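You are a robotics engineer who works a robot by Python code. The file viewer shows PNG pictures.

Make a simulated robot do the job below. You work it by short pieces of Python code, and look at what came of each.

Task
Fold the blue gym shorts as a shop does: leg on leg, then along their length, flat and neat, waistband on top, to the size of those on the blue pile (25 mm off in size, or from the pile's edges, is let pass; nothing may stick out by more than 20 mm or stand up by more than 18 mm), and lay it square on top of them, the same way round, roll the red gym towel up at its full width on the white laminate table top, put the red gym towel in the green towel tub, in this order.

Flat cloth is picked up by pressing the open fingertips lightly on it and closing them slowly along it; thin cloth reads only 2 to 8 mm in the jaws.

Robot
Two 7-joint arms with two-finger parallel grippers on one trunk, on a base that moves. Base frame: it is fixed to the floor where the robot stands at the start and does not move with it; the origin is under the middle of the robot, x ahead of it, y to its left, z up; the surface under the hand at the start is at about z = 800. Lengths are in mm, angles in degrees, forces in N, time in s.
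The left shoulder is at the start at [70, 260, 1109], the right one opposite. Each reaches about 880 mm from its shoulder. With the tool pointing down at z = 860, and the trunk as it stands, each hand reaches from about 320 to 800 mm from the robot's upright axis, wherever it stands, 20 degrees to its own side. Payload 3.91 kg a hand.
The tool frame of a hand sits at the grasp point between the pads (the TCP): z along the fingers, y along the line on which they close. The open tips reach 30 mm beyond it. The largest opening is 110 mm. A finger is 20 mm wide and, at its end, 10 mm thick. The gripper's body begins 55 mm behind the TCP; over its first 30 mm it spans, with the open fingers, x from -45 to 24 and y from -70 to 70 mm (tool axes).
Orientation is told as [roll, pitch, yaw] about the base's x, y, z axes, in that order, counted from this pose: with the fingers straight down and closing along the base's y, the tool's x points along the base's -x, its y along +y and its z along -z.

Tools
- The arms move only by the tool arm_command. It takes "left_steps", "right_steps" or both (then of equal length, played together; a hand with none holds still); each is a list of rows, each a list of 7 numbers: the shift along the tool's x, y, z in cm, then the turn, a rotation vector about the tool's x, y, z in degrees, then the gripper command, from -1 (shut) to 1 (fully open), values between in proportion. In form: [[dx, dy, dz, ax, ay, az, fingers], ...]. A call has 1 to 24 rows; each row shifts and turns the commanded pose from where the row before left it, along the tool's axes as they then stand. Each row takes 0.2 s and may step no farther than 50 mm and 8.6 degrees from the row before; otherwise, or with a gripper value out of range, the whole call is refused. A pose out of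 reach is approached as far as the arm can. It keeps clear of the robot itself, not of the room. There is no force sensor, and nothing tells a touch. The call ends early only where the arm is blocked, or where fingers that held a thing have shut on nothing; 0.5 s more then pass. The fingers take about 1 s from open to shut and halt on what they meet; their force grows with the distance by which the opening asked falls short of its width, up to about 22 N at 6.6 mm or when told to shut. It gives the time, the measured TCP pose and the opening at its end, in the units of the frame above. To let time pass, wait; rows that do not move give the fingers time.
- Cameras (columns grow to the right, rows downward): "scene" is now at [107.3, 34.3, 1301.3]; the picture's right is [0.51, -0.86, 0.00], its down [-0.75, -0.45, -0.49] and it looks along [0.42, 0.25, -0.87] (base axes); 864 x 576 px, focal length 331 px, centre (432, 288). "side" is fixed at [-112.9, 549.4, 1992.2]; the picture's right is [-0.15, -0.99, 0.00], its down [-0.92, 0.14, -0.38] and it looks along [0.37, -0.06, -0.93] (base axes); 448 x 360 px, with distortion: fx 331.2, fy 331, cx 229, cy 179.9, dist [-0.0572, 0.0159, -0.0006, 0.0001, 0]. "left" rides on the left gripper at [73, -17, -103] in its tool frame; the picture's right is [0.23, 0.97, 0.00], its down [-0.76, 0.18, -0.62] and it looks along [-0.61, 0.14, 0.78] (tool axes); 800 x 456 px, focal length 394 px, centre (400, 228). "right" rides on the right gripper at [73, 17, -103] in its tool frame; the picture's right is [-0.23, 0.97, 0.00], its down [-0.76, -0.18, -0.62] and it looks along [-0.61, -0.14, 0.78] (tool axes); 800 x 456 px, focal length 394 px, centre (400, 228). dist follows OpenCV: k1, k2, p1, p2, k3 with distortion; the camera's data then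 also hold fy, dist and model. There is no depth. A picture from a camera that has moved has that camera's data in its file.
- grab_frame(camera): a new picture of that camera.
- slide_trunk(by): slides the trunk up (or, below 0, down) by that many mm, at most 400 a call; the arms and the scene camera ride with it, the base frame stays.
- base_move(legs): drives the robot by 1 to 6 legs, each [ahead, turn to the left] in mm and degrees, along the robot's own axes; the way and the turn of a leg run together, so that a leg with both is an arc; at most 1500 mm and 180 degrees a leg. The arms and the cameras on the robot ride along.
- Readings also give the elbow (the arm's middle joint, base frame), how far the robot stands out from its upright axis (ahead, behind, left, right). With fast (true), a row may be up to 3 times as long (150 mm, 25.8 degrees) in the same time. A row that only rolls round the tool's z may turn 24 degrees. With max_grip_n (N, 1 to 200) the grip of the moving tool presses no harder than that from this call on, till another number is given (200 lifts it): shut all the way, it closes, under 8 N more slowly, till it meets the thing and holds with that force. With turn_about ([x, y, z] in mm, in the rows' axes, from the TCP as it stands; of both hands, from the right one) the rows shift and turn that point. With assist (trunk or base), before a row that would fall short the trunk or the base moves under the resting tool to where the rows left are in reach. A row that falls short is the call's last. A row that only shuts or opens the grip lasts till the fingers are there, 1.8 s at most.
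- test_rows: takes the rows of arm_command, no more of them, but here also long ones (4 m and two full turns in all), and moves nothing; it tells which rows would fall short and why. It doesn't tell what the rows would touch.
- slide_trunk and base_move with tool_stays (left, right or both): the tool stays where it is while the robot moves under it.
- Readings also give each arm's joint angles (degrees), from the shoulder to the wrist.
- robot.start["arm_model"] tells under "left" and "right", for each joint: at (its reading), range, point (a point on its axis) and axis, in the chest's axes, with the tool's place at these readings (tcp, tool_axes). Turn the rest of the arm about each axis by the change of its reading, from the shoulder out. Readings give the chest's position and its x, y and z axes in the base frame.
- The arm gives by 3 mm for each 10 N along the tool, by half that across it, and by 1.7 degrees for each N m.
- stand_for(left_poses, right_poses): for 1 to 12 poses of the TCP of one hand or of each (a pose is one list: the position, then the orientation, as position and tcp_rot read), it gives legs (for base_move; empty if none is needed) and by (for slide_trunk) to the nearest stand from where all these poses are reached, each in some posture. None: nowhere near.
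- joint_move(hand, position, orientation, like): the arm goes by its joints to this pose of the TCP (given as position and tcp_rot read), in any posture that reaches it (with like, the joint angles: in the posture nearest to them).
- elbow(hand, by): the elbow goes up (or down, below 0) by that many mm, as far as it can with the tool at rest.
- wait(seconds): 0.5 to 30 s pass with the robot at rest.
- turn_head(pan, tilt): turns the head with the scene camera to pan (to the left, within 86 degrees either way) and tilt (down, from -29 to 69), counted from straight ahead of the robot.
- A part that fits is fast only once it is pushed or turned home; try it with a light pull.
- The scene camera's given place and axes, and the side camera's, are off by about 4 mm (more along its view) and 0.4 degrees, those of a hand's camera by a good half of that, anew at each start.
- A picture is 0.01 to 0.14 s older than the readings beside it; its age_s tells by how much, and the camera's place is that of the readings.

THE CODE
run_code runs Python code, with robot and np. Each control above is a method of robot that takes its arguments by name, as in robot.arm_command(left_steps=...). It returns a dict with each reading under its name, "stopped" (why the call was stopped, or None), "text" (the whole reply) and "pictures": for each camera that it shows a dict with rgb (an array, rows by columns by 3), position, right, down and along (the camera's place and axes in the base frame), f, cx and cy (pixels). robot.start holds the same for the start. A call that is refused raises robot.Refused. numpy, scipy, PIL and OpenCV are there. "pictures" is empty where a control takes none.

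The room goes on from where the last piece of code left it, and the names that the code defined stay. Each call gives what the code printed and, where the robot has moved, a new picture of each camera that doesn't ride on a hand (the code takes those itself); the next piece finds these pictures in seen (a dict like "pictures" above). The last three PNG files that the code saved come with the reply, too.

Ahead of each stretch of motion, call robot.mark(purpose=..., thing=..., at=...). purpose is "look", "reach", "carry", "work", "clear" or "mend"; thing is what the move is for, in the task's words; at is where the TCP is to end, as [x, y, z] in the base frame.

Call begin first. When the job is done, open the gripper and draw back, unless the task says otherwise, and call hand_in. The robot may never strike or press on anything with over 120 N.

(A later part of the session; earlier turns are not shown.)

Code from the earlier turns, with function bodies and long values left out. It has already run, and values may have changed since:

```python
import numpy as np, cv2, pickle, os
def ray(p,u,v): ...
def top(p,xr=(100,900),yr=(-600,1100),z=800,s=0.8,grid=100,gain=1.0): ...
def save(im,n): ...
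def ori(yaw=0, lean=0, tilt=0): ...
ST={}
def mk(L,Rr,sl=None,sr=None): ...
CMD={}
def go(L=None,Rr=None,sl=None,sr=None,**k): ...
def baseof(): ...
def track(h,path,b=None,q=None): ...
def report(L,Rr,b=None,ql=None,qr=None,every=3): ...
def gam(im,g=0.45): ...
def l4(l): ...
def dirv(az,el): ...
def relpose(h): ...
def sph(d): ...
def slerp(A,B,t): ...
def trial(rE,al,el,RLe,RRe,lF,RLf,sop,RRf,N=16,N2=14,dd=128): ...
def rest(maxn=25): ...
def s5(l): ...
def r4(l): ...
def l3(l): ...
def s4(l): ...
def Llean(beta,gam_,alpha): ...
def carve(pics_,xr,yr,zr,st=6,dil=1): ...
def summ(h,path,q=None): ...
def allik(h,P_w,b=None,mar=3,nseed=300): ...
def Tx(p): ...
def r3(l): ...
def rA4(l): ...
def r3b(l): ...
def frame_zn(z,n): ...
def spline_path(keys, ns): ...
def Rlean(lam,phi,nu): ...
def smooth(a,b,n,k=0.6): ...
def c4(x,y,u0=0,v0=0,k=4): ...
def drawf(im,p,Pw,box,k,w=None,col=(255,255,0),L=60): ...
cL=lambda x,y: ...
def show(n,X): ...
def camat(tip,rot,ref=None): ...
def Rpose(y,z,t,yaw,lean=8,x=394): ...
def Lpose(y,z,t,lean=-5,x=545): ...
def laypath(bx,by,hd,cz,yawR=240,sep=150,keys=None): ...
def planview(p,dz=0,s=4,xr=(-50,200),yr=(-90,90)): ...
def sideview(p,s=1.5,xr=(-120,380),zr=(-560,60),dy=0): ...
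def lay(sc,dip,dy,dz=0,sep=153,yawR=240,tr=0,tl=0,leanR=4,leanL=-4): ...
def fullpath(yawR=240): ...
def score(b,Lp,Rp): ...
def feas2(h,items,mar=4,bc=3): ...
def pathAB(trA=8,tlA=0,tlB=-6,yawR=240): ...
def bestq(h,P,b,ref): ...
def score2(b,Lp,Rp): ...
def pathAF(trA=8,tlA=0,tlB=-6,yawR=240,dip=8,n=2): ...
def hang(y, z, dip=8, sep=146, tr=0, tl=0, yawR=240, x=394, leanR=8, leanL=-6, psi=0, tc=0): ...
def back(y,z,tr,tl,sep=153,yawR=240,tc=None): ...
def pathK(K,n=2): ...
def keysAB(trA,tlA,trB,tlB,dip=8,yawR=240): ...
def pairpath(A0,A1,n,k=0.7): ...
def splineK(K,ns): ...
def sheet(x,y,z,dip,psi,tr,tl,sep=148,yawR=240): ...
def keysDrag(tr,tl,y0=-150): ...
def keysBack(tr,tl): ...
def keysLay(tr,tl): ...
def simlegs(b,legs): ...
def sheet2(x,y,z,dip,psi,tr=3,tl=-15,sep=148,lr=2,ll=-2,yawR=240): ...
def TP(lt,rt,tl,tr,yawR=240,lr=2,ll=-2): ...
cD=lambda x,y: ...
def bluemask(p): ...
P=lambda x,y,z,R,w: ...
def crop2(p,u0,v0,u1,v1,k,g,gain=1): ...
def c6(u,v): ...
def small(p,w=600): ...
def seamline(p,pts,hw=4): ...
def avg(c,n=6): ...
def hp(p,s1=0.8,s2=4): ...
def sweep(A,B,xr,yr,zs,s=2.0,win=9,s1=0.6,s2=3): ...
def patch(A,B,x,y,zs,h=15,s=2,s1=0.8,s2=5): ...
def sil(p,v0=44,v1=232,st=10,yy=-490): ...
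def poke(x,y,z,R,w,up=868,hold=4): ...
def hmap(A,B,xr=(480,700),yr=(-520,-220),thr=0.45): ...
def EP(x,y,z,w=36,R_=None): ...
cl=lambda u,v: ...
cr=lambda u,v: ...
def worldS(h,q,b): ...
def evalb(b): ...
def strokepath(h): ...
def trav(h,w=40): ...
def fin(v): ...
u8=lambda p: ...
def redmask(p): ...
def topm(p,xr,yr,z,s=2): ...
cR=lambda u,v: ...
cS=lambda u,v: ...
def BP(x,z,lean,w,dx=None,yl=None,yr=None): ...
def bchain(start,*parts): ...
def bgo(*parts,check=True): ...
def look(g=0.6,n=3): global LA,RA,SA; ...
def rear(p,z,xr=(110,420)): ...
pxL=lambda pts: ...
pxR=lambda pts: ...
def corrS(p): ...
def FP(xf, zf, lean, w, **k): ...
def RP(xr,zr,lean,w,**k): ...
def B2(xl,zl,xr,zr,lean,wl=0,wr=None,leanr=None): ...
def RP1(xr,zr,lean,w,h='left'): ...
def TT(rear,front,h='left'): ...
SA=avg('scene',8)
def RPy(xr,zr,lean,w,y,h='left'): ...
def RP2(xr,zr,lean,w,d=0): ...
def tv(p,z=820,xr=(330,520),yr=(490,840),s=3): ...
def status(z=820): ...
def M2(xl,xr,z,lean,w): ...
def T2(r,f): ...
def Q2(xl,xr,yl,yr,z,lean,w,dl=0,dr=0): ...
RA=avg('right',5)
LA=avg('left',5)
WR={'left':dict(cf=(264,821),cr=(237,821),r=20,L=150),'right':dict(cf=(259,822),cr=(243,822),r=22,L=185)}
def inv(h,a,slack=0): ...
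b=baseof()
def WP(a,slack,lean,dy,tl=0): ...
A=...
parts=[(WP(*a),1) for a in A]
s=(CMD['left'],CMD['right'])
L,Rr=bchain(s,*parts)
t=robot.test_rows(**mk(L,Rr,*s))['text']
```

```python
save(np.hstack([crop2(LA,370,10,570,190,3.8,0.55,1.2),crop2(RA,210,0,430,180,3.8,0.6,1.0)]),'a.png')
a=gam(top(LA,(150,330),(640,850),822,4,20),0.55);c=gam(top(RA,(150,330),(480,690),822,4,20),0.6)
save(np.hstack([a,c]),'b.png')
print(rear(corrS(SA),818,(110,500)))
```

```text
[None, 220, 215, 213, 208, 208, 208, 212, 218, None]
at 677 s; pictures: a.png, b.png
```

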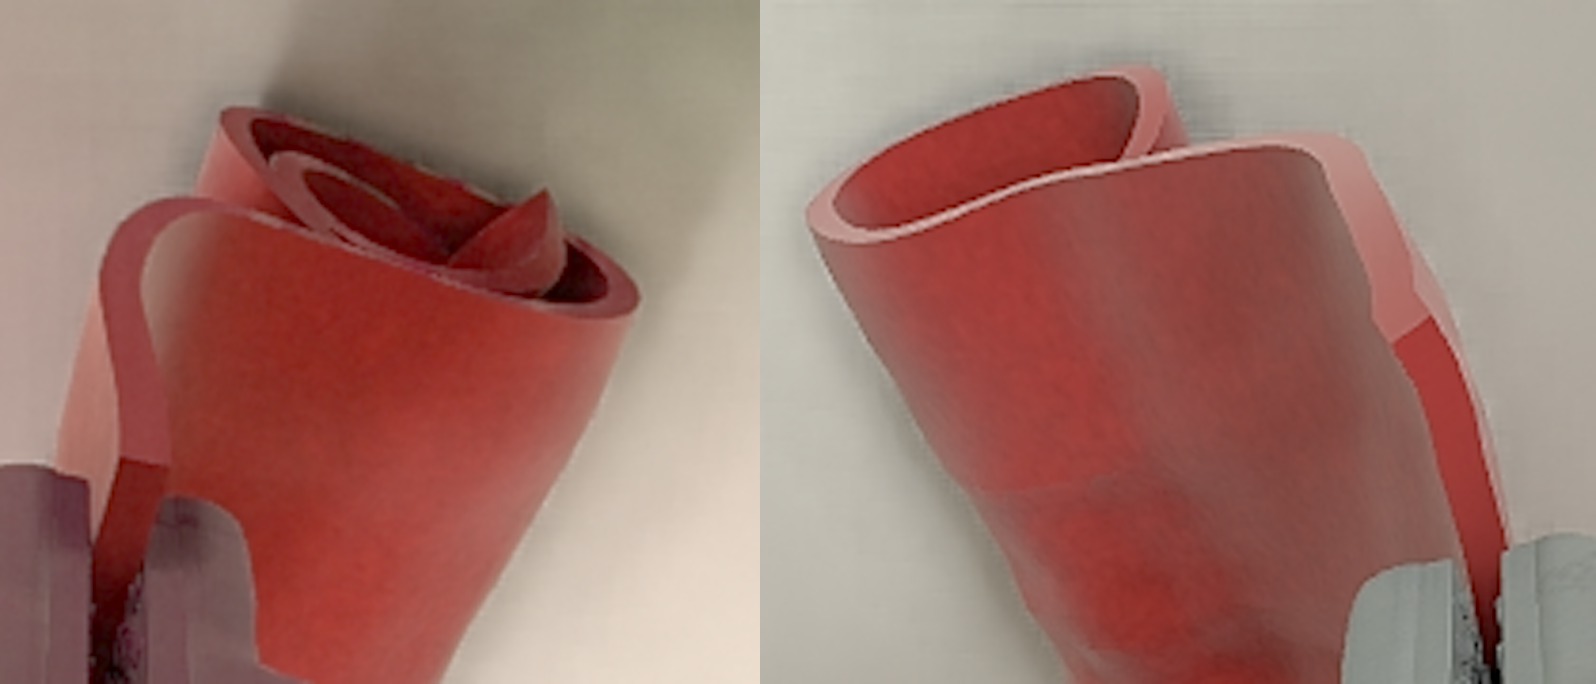

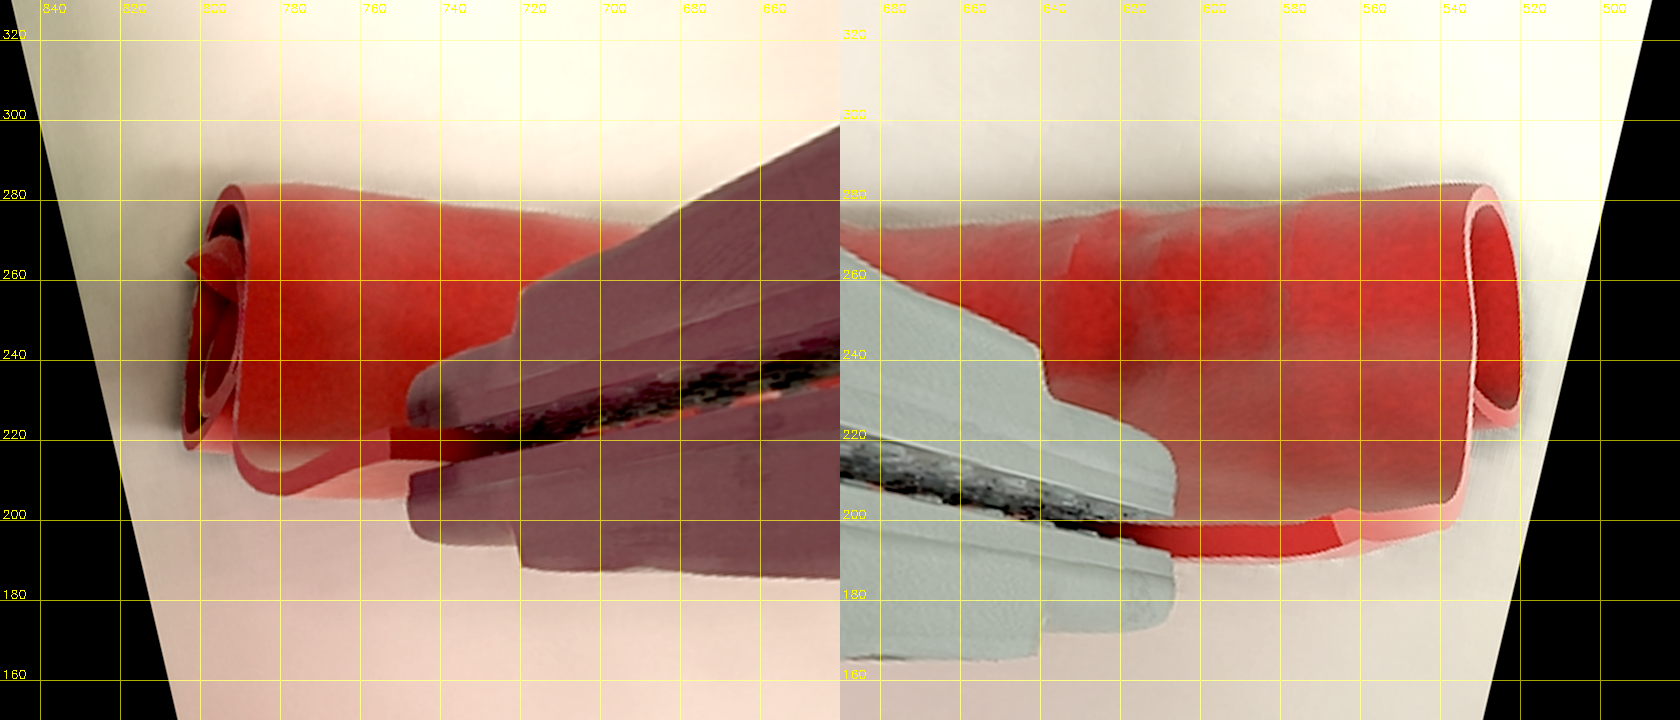

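```python
def Q3(l,r,lean,w,yl=770,yr=562): return (P(l[0],yl,l[1],ori(270,lean,0),w),P(r[0],yr,r[1],ori(90,lean,0),w))
robot.mark(purpose='work',thing='red gym towel',at=[168,666,840])
bgo((Q3((184,882),(156,898),1,0),1),(Q3((172,852),(143,861),3,0),1),(Q3((173,828),(145,830),5,0),1),(Q3((180,811),(154,811),6,0),1))
look(); save(np.hstack([crop2(LA,300,0,620,260,2.4,0.55,1.2),crop2(RA,180,0,500,260,2.4,0.6,1.0)]),'a.png'); save(crop2(SA,300,240,540,400,5,0.6,1.1),'b.png')
```

```text
left tip - aim [0.2 0.7 0.3]
right tip - aim [-0.1 -0.7 -0.1]
t 679.3 stopped None base [-161.3, 629.3, 0.2] chest z 1229.1
  left tip [180.2 770.7 811.3] rot [6.0, 0.0, -90.0] w 3.4 q [89.7, 10.4, -124.5, 132.6, -66.4, -28.1, 118.1]
  right tip [153.9 561.3 810.9] rot [-5.9, 0.1, 90.0] w 3.0 q [88.8, -4.0, -121.8, 129.0, -69.2, -24.8, 130.4]
at 679 s; pictures: scene, side, a.png, b.png
```

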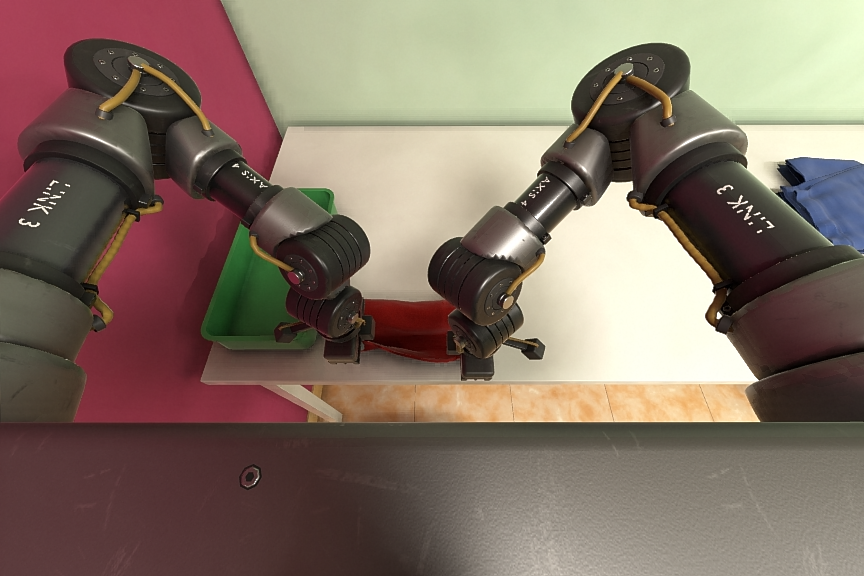

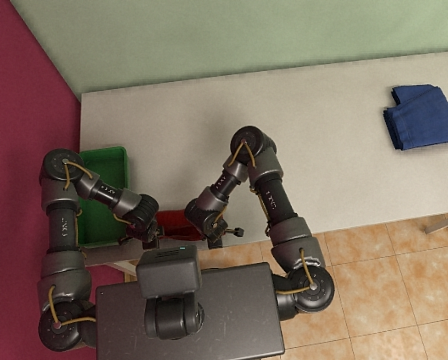

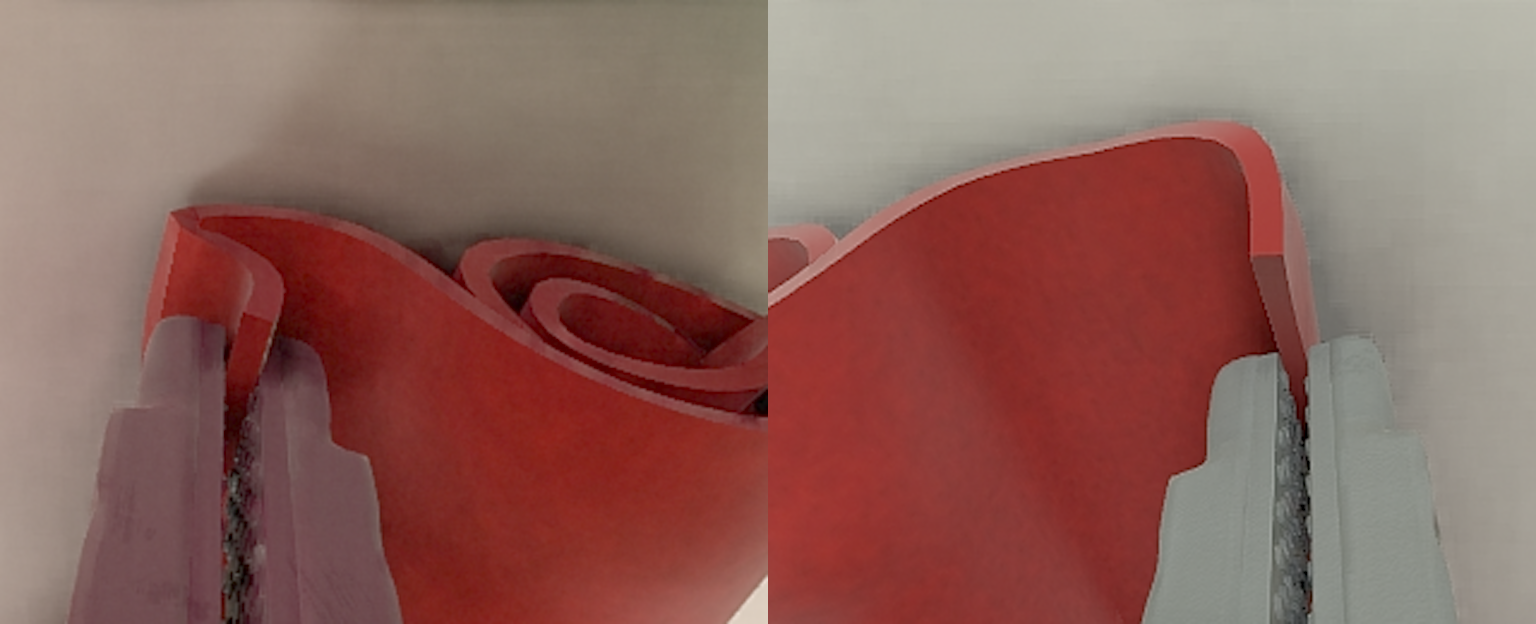

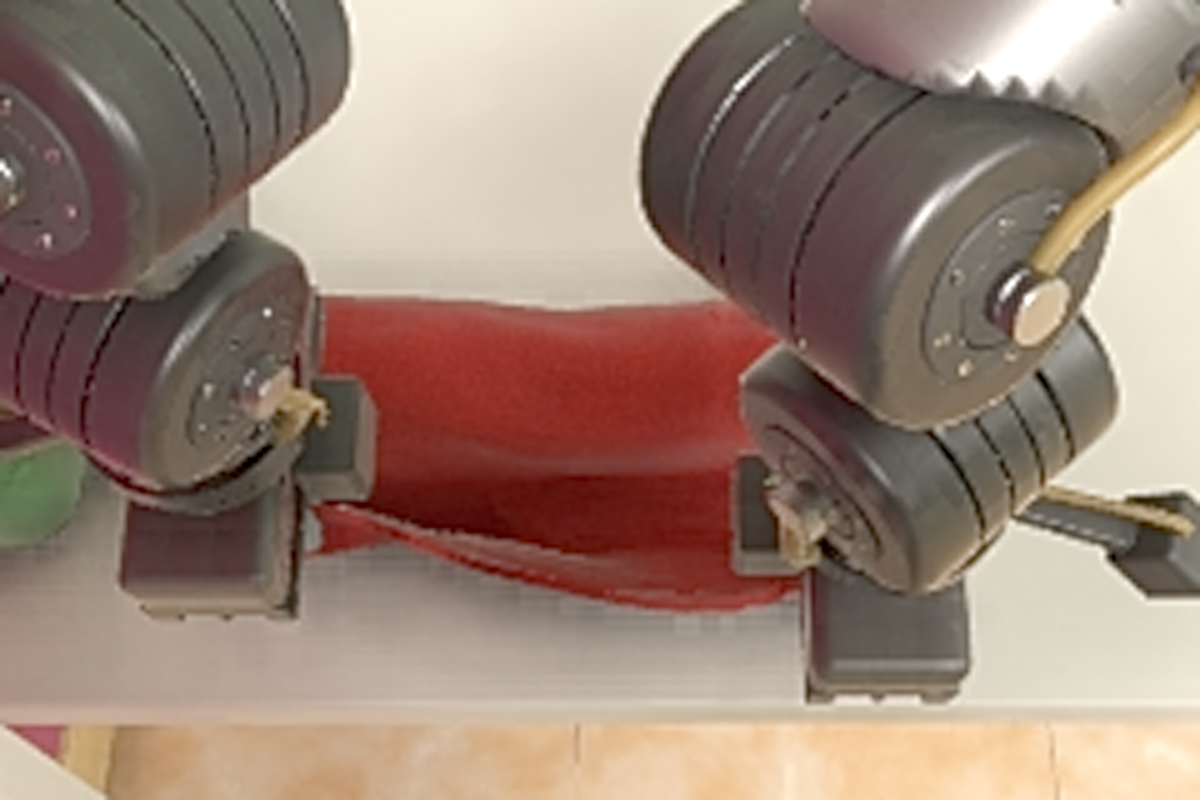

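```python
robot.mark(purpose='clear',thing='red gym towel',at=[236,665,905])
s=(CMD['left'],CMD['right'])
parts=[(Q3((166,811),(148,811),6,0),1),(Q3((158,811),(145,811),6,0),1),(Q3((155,812),(143,812),6,16),1),(Q3((150,814),(139,814),6,26),1),(Q3((147,822),(137,822),5,32),1),(Q3((152,848),(145,848),4,46),1),(Q3((188,872),(184,872),4,68,764,568),1),(Q3((232,876),(232,876),4,90,757,573),1)]
L,Rr=bchain(s,*parts); report(L,Rr,every=2)
t=robot.test_rows(**mk(L,Rr,*s))['text'];print(t[:300]); assert 'every row is in reach' in t
go(L,Rr,sl=s[0],sr=s[1])
look(); save(np.hstack([crop2(LA,240,0,620,280,2.0,0.55,1.2),crop2(RA,180,0,560,280,2.0,0.6,1.0)]),'a.png'); save(crop2(SA,300,240,540,400,5,0.6,1.1),'b.png')
a=gam(top(LA,(110,330),(650,850),812,4,20),0.55);c=gam(top(RA,(110,330),(480,680),812,4,20),0.6)
save(np.hstack([a,c]),'c.png')
```

```text
0 [91, 7, -127, 135, -64, -30, 122] 0 [91, -6, -125, 130, -66, -25, 132] 0 pair 109 body 67 42
2 [91, 6, -129, 136, -64, -31, 125] 0 [91, -7, -125, 131, -66, -26, 134] 0 pair 108 body 63 41
4 [93, 4, -129, 138, -63, -30, 127] 0 [92, -7, -124, 132, -65, -24, 135] 0 pair 108 body 61 40
6 [103, 9, -125, 136, -59, -17, 119] 0 [102, -2, -120, 129, -62, -12, 126] 0 pair 96 body 67 48
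7 [103, 12, -123, 128, -60, -11, 110] 0 [102, 1, -120, 121, -60, -7, 115] 0 pair 84 body 73 54
every row is in reach
left tip - aim [ 0.8  1.  -1.1]
right tip - aim [ 0.4 -0.4 -0.3]
t 682.2 stopped None base [-161.3, 629.3, 0.2] chest z 1230.3
  left tip [232.8 758.  874.9] rot [4.0, 0.0, -90.1] w 89.8 q [99.4, 13.9, -118.1, 127.6, -65.2, -11.6, 109.8]
  right tip [232.4 572.6 875.7] rot [-3.8, 0.1, 90.0] w 89.9 q [98.2, 3.4, -114.3, 120.1, -67.0, -7.9, 114.2]
at 682 s; pictures: scene, side, a.png, b.png, c.png
```

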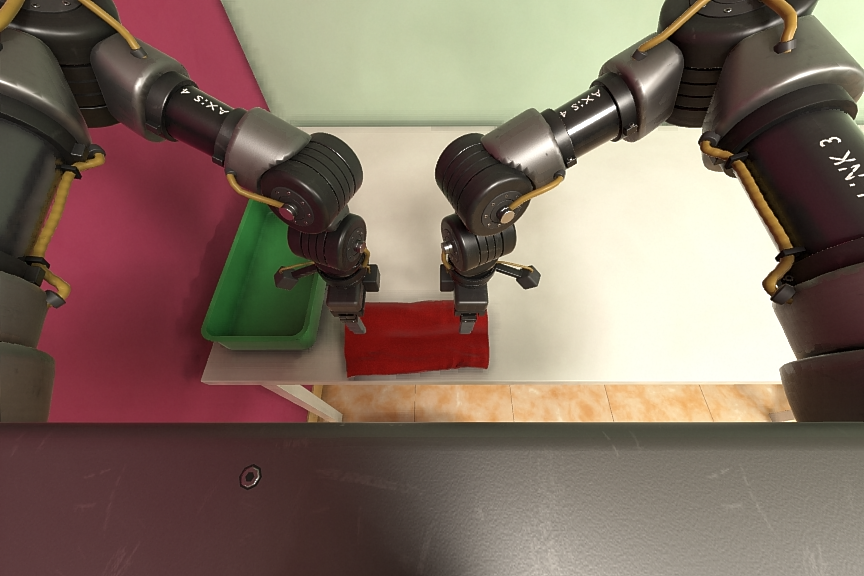

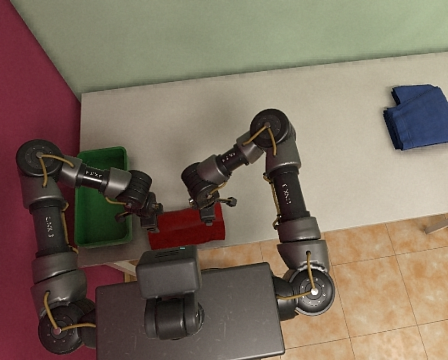

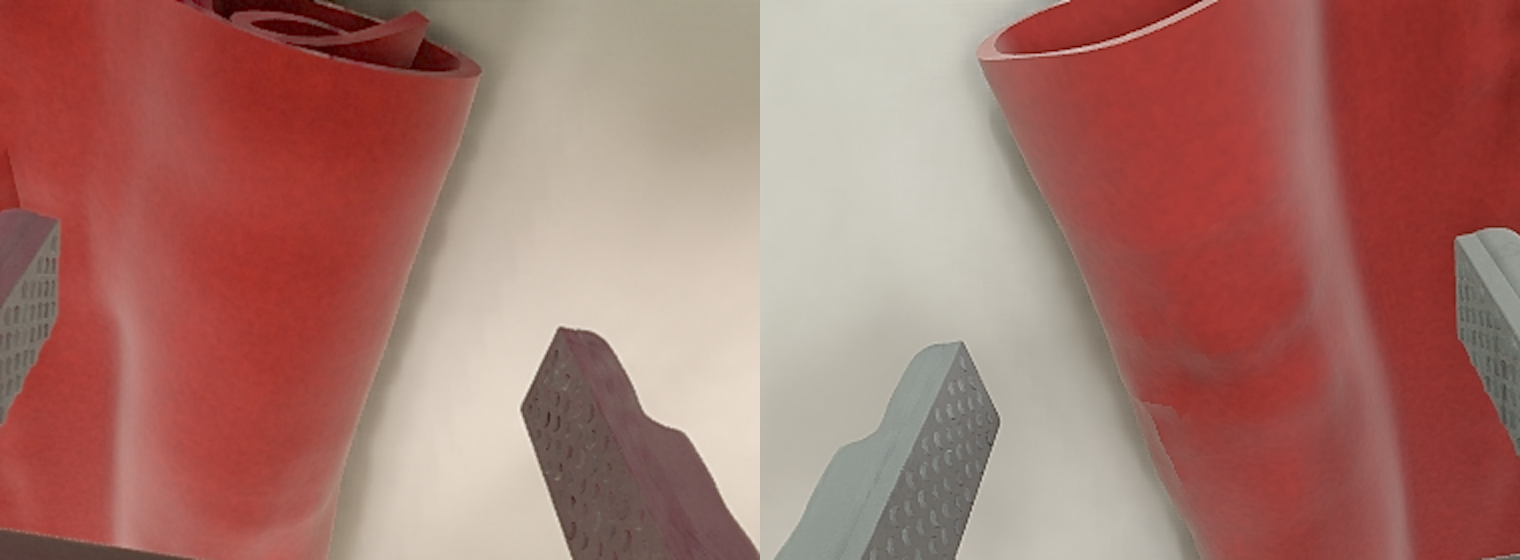

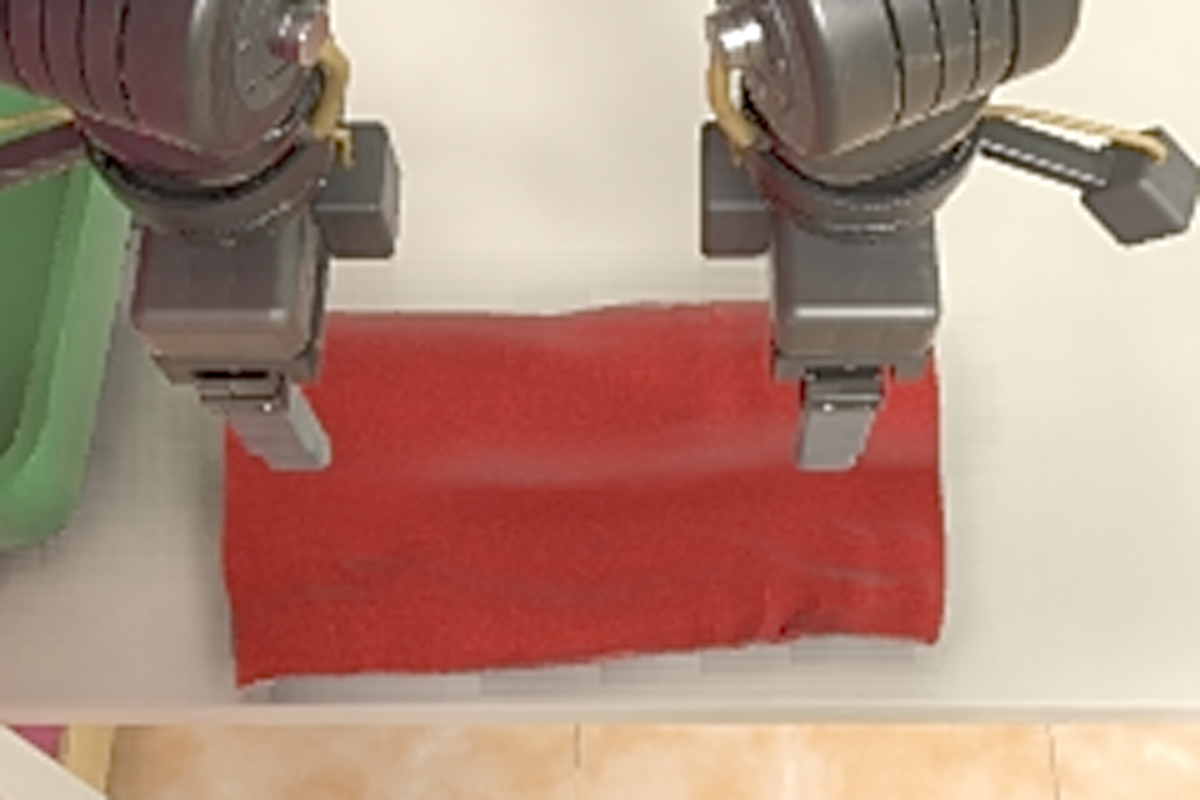

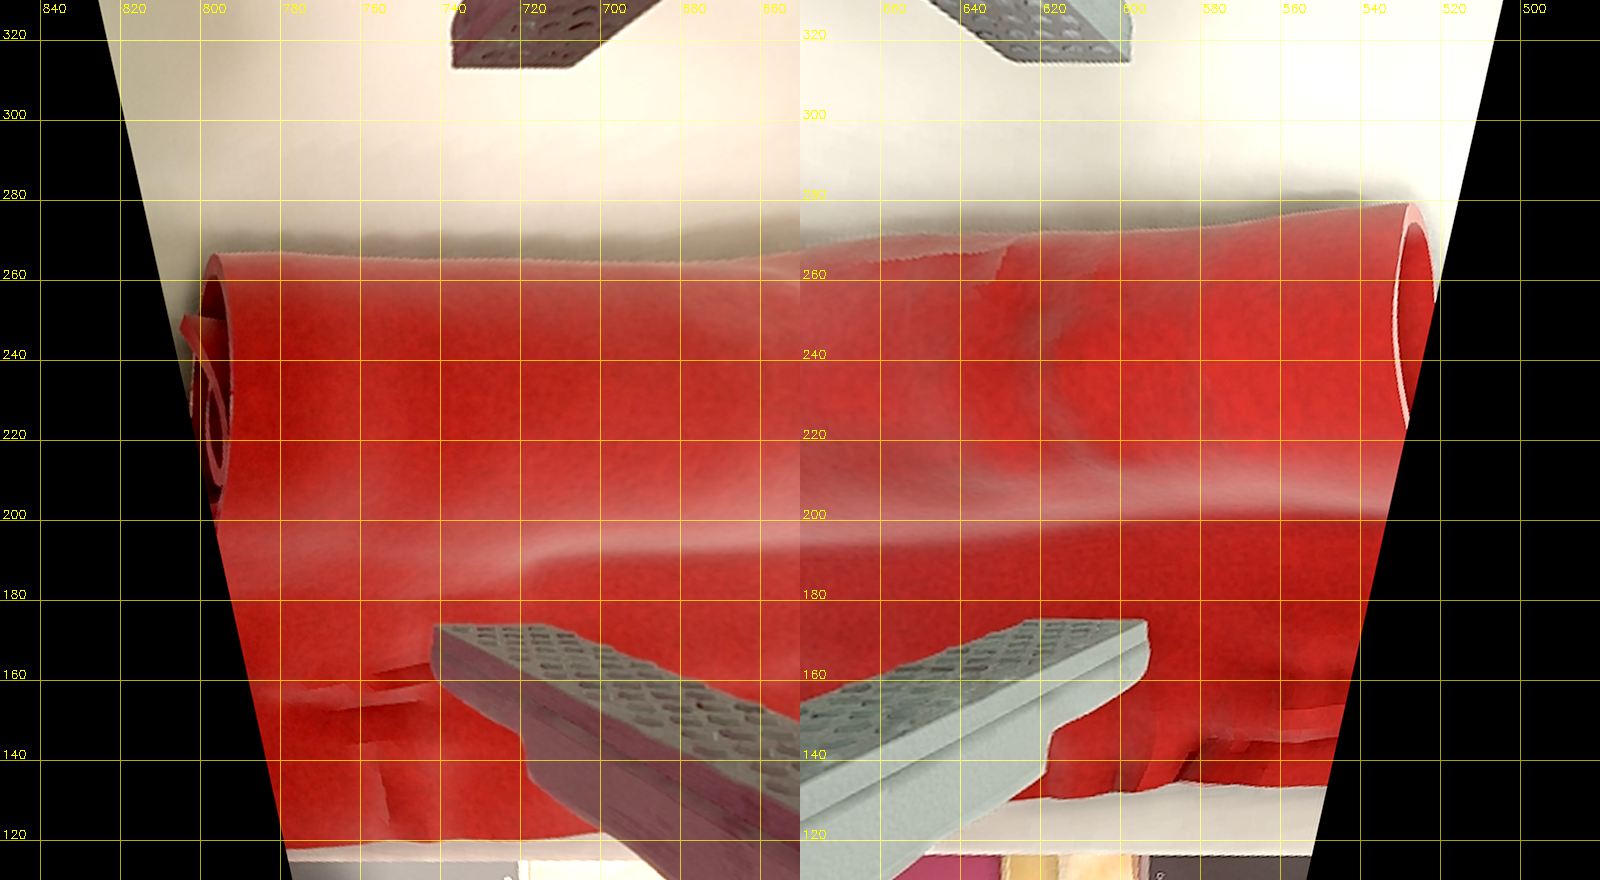

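```python
YL,YR=757,573
def T2d(r,f,d=8): return (TT(r,f,'left'),TT((r[0]+d,r[1]),(f[0]+d,f[1]),'right'))
robot.mark(purpose='reach',thing='red gym towel',at=[225,665,842])
s=(CMD['left'],CMD['right'])
parts=[(T2d((179,842),(277,851)),1),(T2d((177,818),(276,829)),1),(T2d((179,808.5),(276,820)),1),(T2d((192,808),(268,820)),1),(T2d((202,808),(260,820)),1),(T2d((209,808),(254,819.5)),1),(T2d((215,808),(247,819.5)),1),(T2d((215,808),(247,819.5)),1)]
L,Rr=bchain(s,*parts); report(L,Rr,every=2)
print([round(float((lambda S:(S[:,1]+S[:,3]).max())(worldS('left',q,b)))) for q,e in track('left',L)])
t=robot.test_rows(**mk(L,Rr,*s))['text'];print(t[:300]); assert 'every row is in reach' in t
go(L,Rr,sl=s[0],sr=s[1])
look(); save(crop2(SA,300,240,540,400,5,0.6,1.1),'b.png')
```

```text
0 [97, 12, -122, 126, -62, -17, 110] 0 [97, 1, -120, 118, -62, -12, 113] 0 pair 84 body 73 55
2 [92, 11, -124, 124, -62, -23, 108] 0 [92, 1, -122, 116, -62, -17, 112] 0 pair 84 body 73 54
4 [92, 9, -126, 126, -64, -29, 113] 0 [92, -1, -123, 118, -64, -23, 117] 0 pair 84 body 69 51
6 [92, 2, -131, 130, -68, -40, 126] 0 [93, -7, -127, 121, -68, -32, 128] 0 pair 84 body 58 41
7 [92, 2, -131, 130, -68, -40, 126] 0 [93, -7, -127, 121, -68, -32, 128] 0 pair 84 body 58 41
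[1000, 996, 997, 992, 983, 974, 974, 974]
every row is in reach
left tip - aim [-1.4 -0.   2. ]
right tip - aim [-1.5  0.1  1.9]
t 684.5 stopped None base [-161.3, 629.3, 0.2] chest z 1230.8
  left tip [229.6 757.  815.8] rot [19.3, -0.1, -90.0] w 58.6 q [90.4, 4.4, -127.8, 130.2, -71.0, -39.3, 125.4]
  right tip [237.5 573.1 815.7] rot [-19.3, -0.1, 90.2] w 58.2 q [90.8, -5.2, -124.4, 121.3, -70.9, -32.4, 126.4]
at 686 s; pictures: scene, side, a.png, b.png
```

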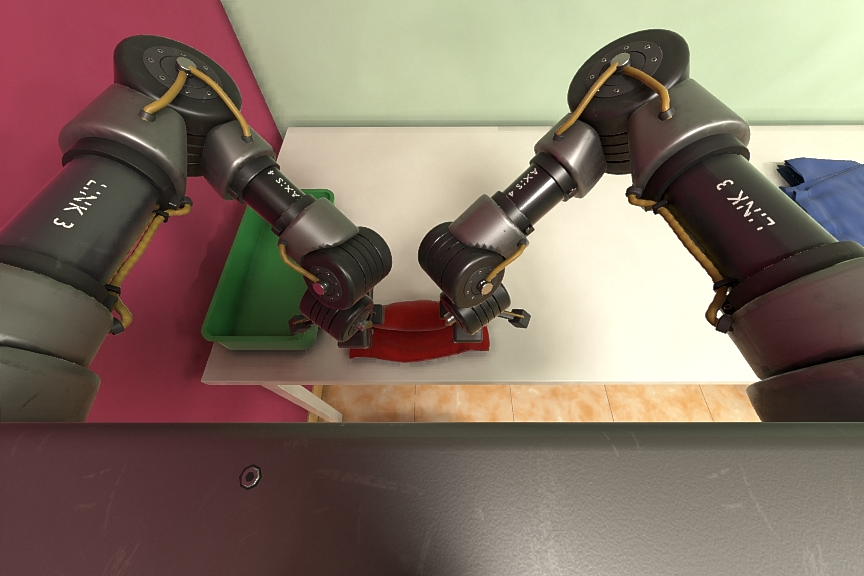

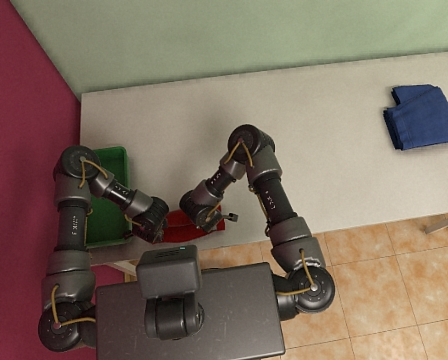

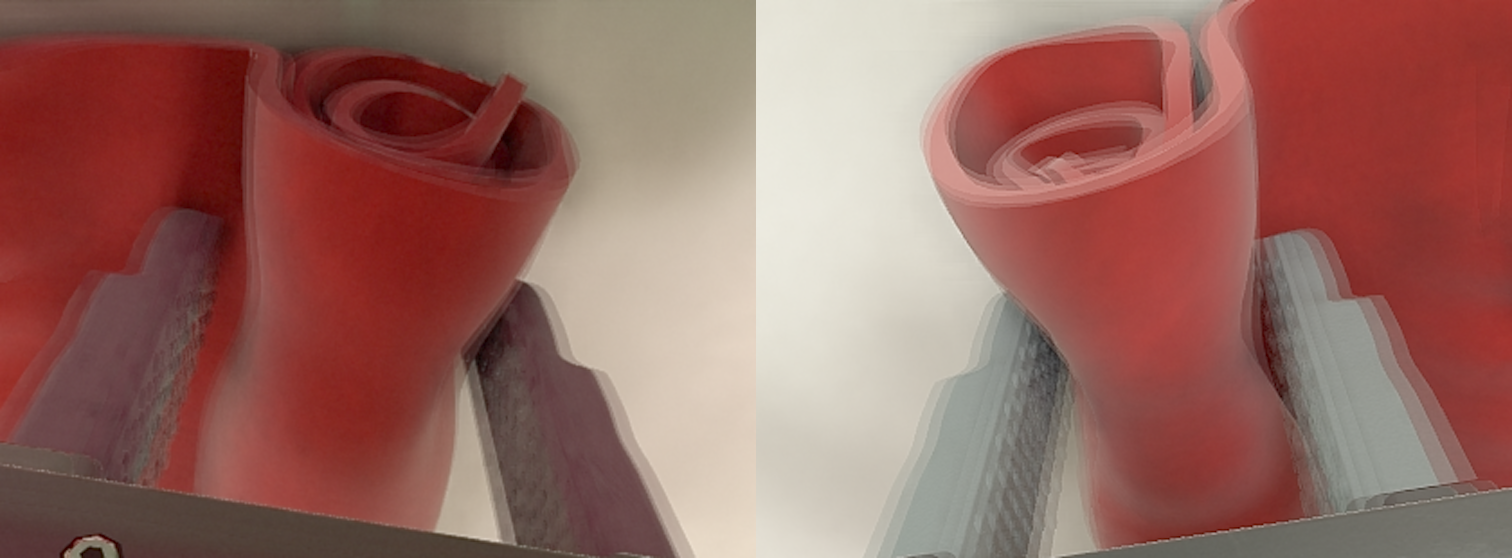

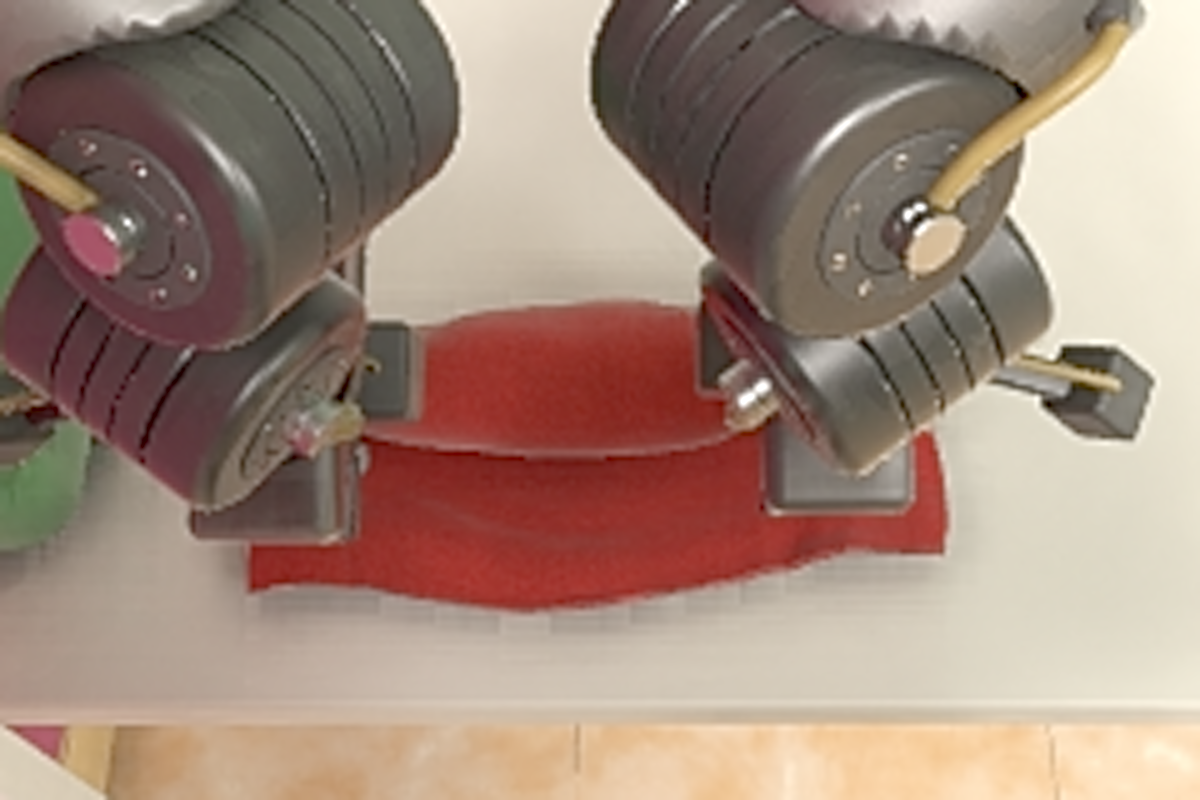

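```python
r=robot.grab_frame(camera='scene'); print(r['text'][:900])
look(); save(crop2(SA,300,240,540,400,5,0.6,1.1),'b.png')
```

```text
taken
at 686 s; pictures: a.png, b.png
```

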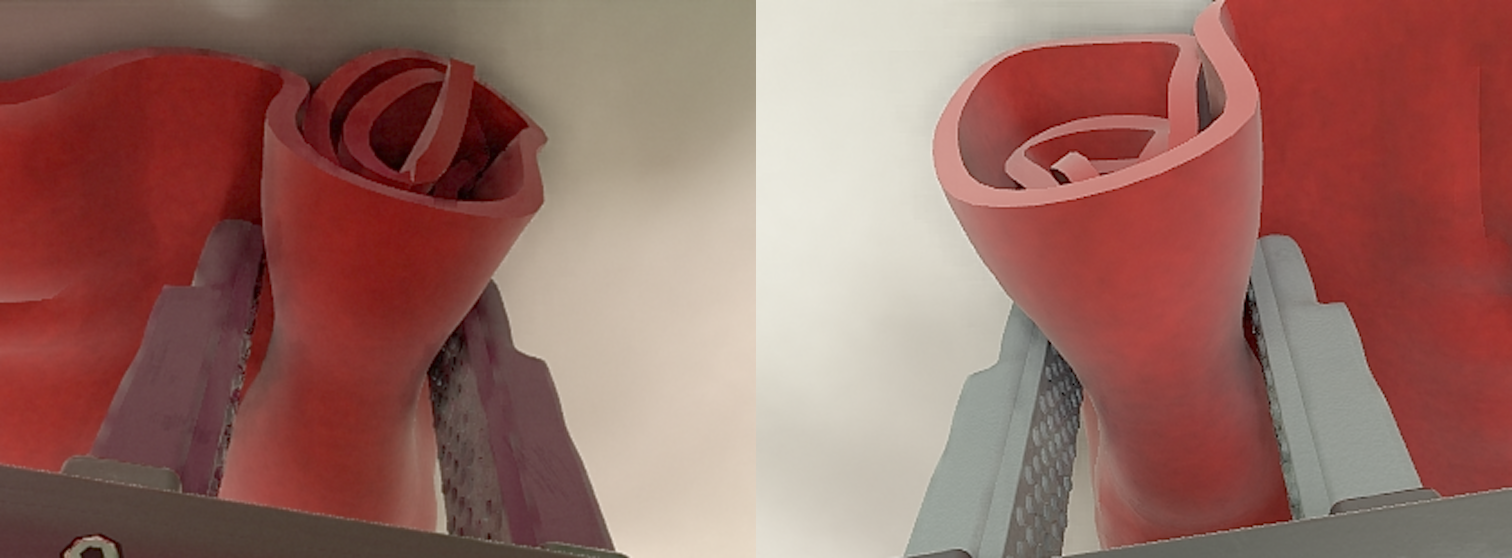

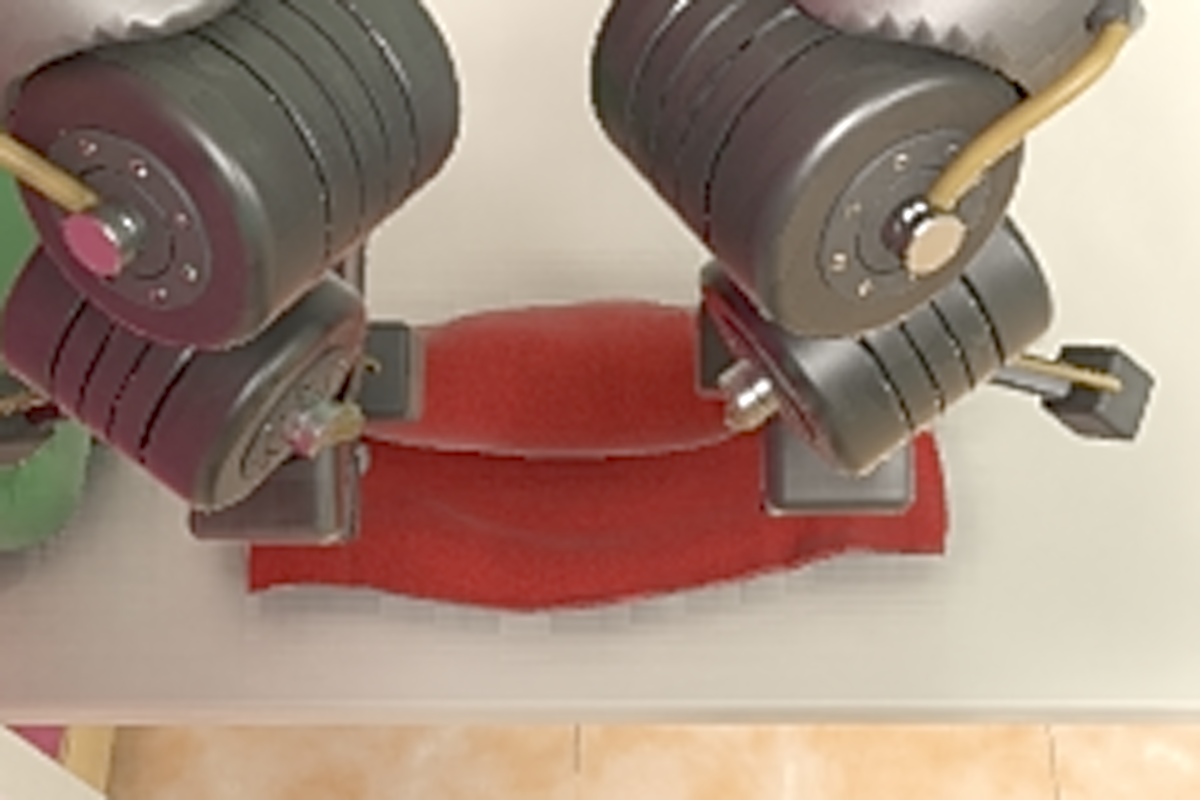

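```python
robot.mark(purpose='work',thing='red gym towel',at=[318,665,902])
parts=[(M2(236,243,826,17,34),1),(M2(250,255,848,10,34),1),(M2(272,275,868,2,34),1),(M2(296,297,877,-6,34),1),(M2(311,311,874,-14,34),1)]
s=(CMD['left'],CMD['right']); L,Rr=bchain(s,*parts)
print([round(float((lambda S:(S[:,1]+S[:,3]).max())(worldS('left',q,b)))) for q,e in track('left',L)])
t=robot.test_rows(**mk(L,Rr,*s))['text'];print(t[:300]); assert 'every row is in reach' in t
go(L,Rr,sl=s[0],sr=s[1],max_grip_n=200)
look(); save(crop2(SA,300,200,540,360,5,0.6,1.1),'b.png')
```

```text
[974, 996, 1016, 1016, 1001]
every row is in reach
left tip - aim [ 0.4  1.  -0.7]
right tip - aim [ 0.4 -0.1  0. ]
t 687.3 stopped None base [-161.3, 629.3, 0.2] chest z 1231.0
  left tip [311.4 758.  873.3] rot [-14.1, 0.2, -90.1] w 32.3 q [97.3, 13.2, -118.0, 93.6, -66.1, 19.4, 79.3]
  right tip [311.4 572.9 874. ] rot [14.1, 0.1, 89.8] w 33.0 q [95.9, 3.7, -115.7, 86.6, -67.0, 21.4, 82.9]
at 688 s; pictures: scene, side, a.png, b.png
```

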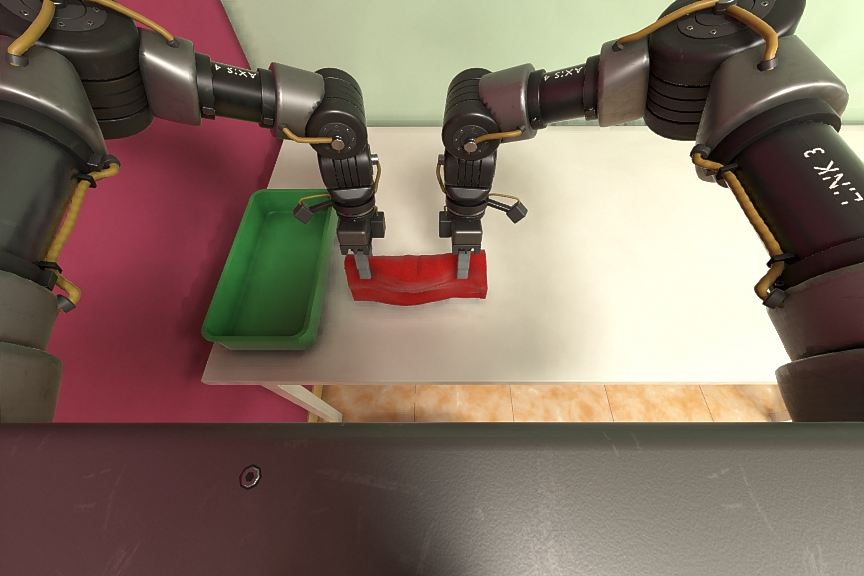

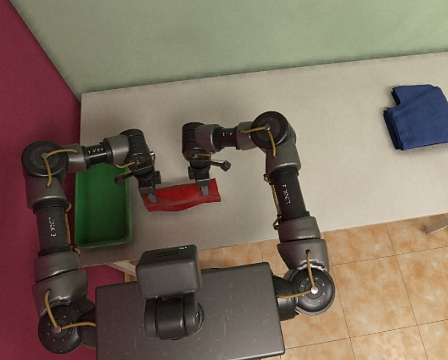

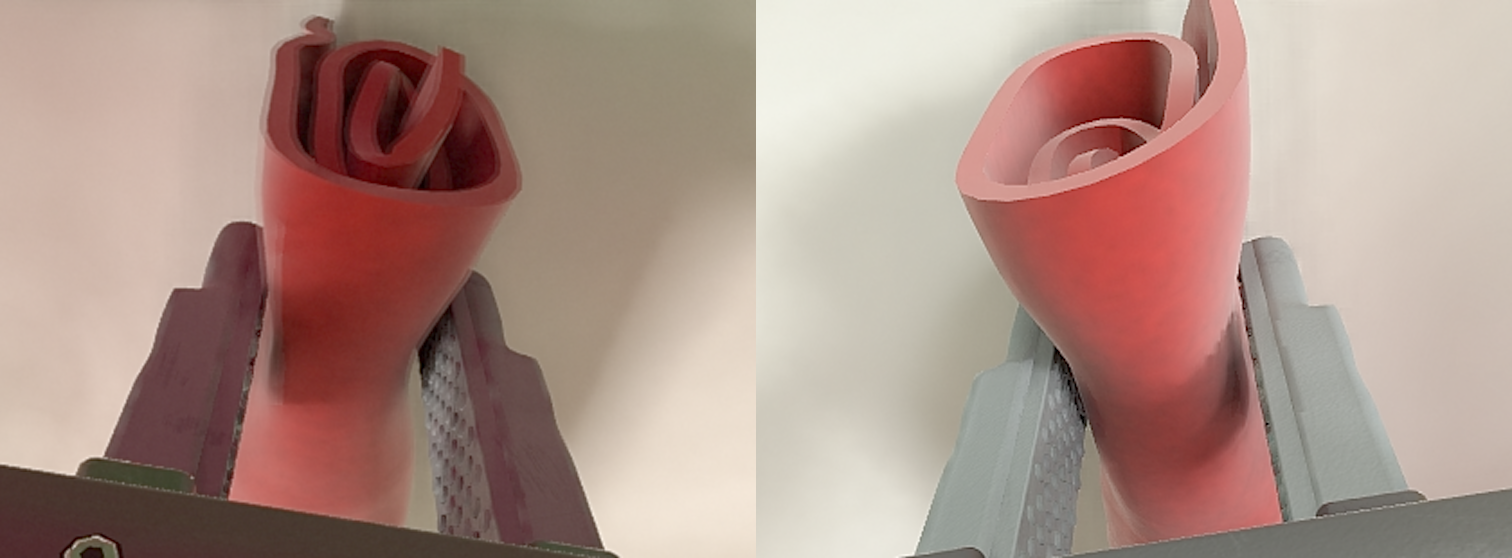

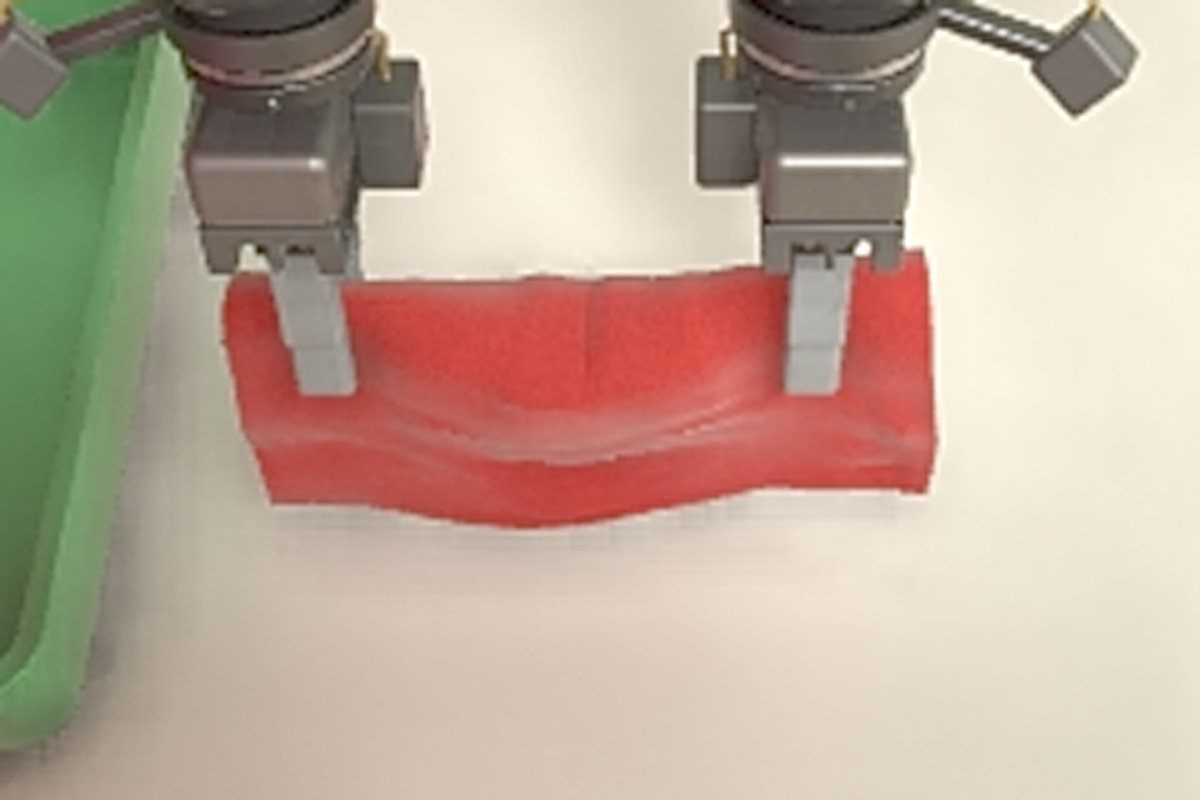

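```python
look(); S=corrS(SA)
m=redmask(S)
for u in (357,370,390,408,430,452,470,483):
    vs=np.where(m[230:330,u])[0]; v=230+vs.max()+1
    o,d=ray(S,u+.5,v); print(u,v,[(x,(o+d*(x-o[0])/d[0]).round()[1:].tolist()) for x in (275,285,295)])
save(np.hstack([crop2(LA,300,0,540,150,3.2,0.55,1.2),crop2(RA,260,0,500,150,3.2,0.6,1.0)]),'a.png')
```

```text
357 300 [(275, [785.0, 812.0]), (285, [790.0, 793.0]), (295, [795.0, 774.0])]
370 300 [(275, [758.0, 812.0]), (285, [762.0, 793.0]), (295, [766.0, 774.0])]
390 304 [(275, [718.0, 794.0]), (285, [721.0, 774.0]), (295, [724.0, 755.0])]
408 305 [(275, [680.0, 789.0]), (285, [682.0, 769.0]), (295, [683.0, 750.0])]
430 302 [(275, [633.0, 803.0]), (285, [633.0, 784.0]), (295, [633.0, 764.0])]
452 297 [(275, [588.0, 825.0]), (285, [586.0, 807.0]), (295, [585.0, 788.0])]
470 297 [(275, [551.0, 825.0]), (285, [548.0, 807.0]), (295, [546.0, 788.0])]
483 298 [(275, [523.0, 821.0]), (285, [520.0, 802.0]), (295, [517.0, 783.0])]
at 688 s; pictures: a.png
```

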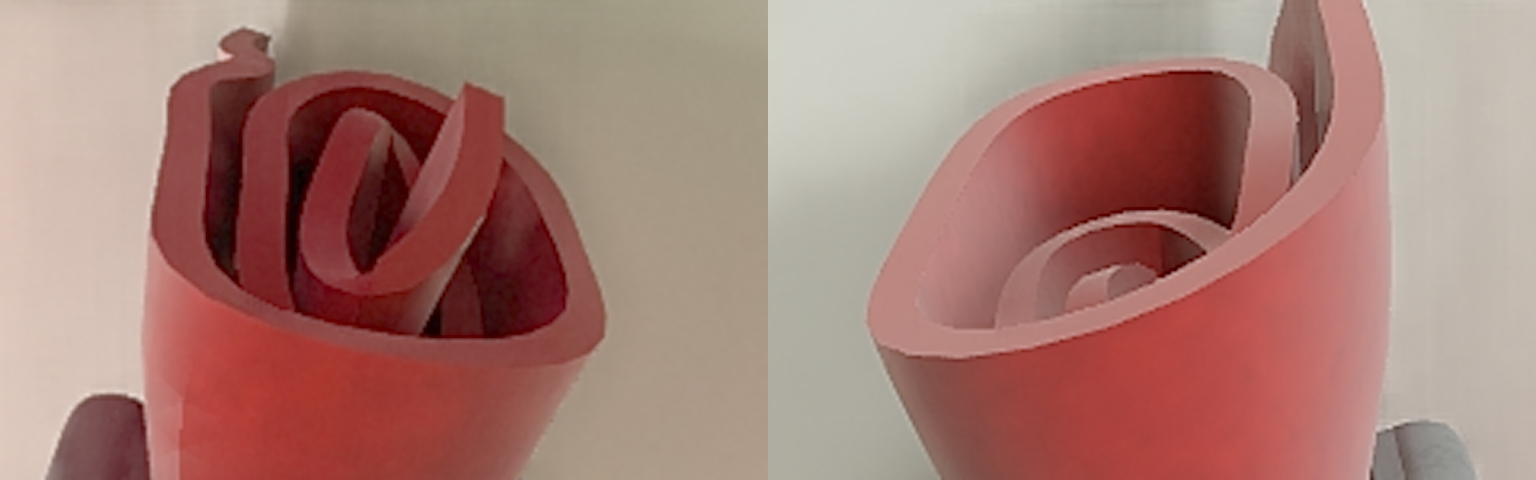

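```python
robot.mark(purpose='work',thing='red gym towel',at=[257,665,849])
bgo((M2(301,301,863,-15,34),1),(M2(284,284,853,-18,34),1),(M2(267,267,843,-24,34),1),(M2(251,251,835,-32,34),1),(M2(241,241,830,-39,34),1),(M2(236,236,827.5,-45,34),1))
look(); save(crop2(SA,300,220,540,380,5,0.6,1.1),'b.png')
```

```text
left tip - aim [ 1.7  0.7 -0.3]
right tip - aim [ 0.8 -0.1 -0.7]
t 689.5 stopped None base [-161.3, 629.3, 0.2] chest z 1229.4
  left tip [237.7 757.7 827.2] rot [-45.2, 0.0, -90.1] w 32.3 q [87.4, 3.4, -129.0, 72.3, -71.0, 50.7, 62.4]
  right tip [236.8 572.9 826.8] rot [45.3, 0.0, 89.9] w 33.0 q [85.3, -6.1, -127.5, 63.2, -73.0, 54.2, 63.7]
at 690 s; pictures: scene, side, a.png, b.png
```

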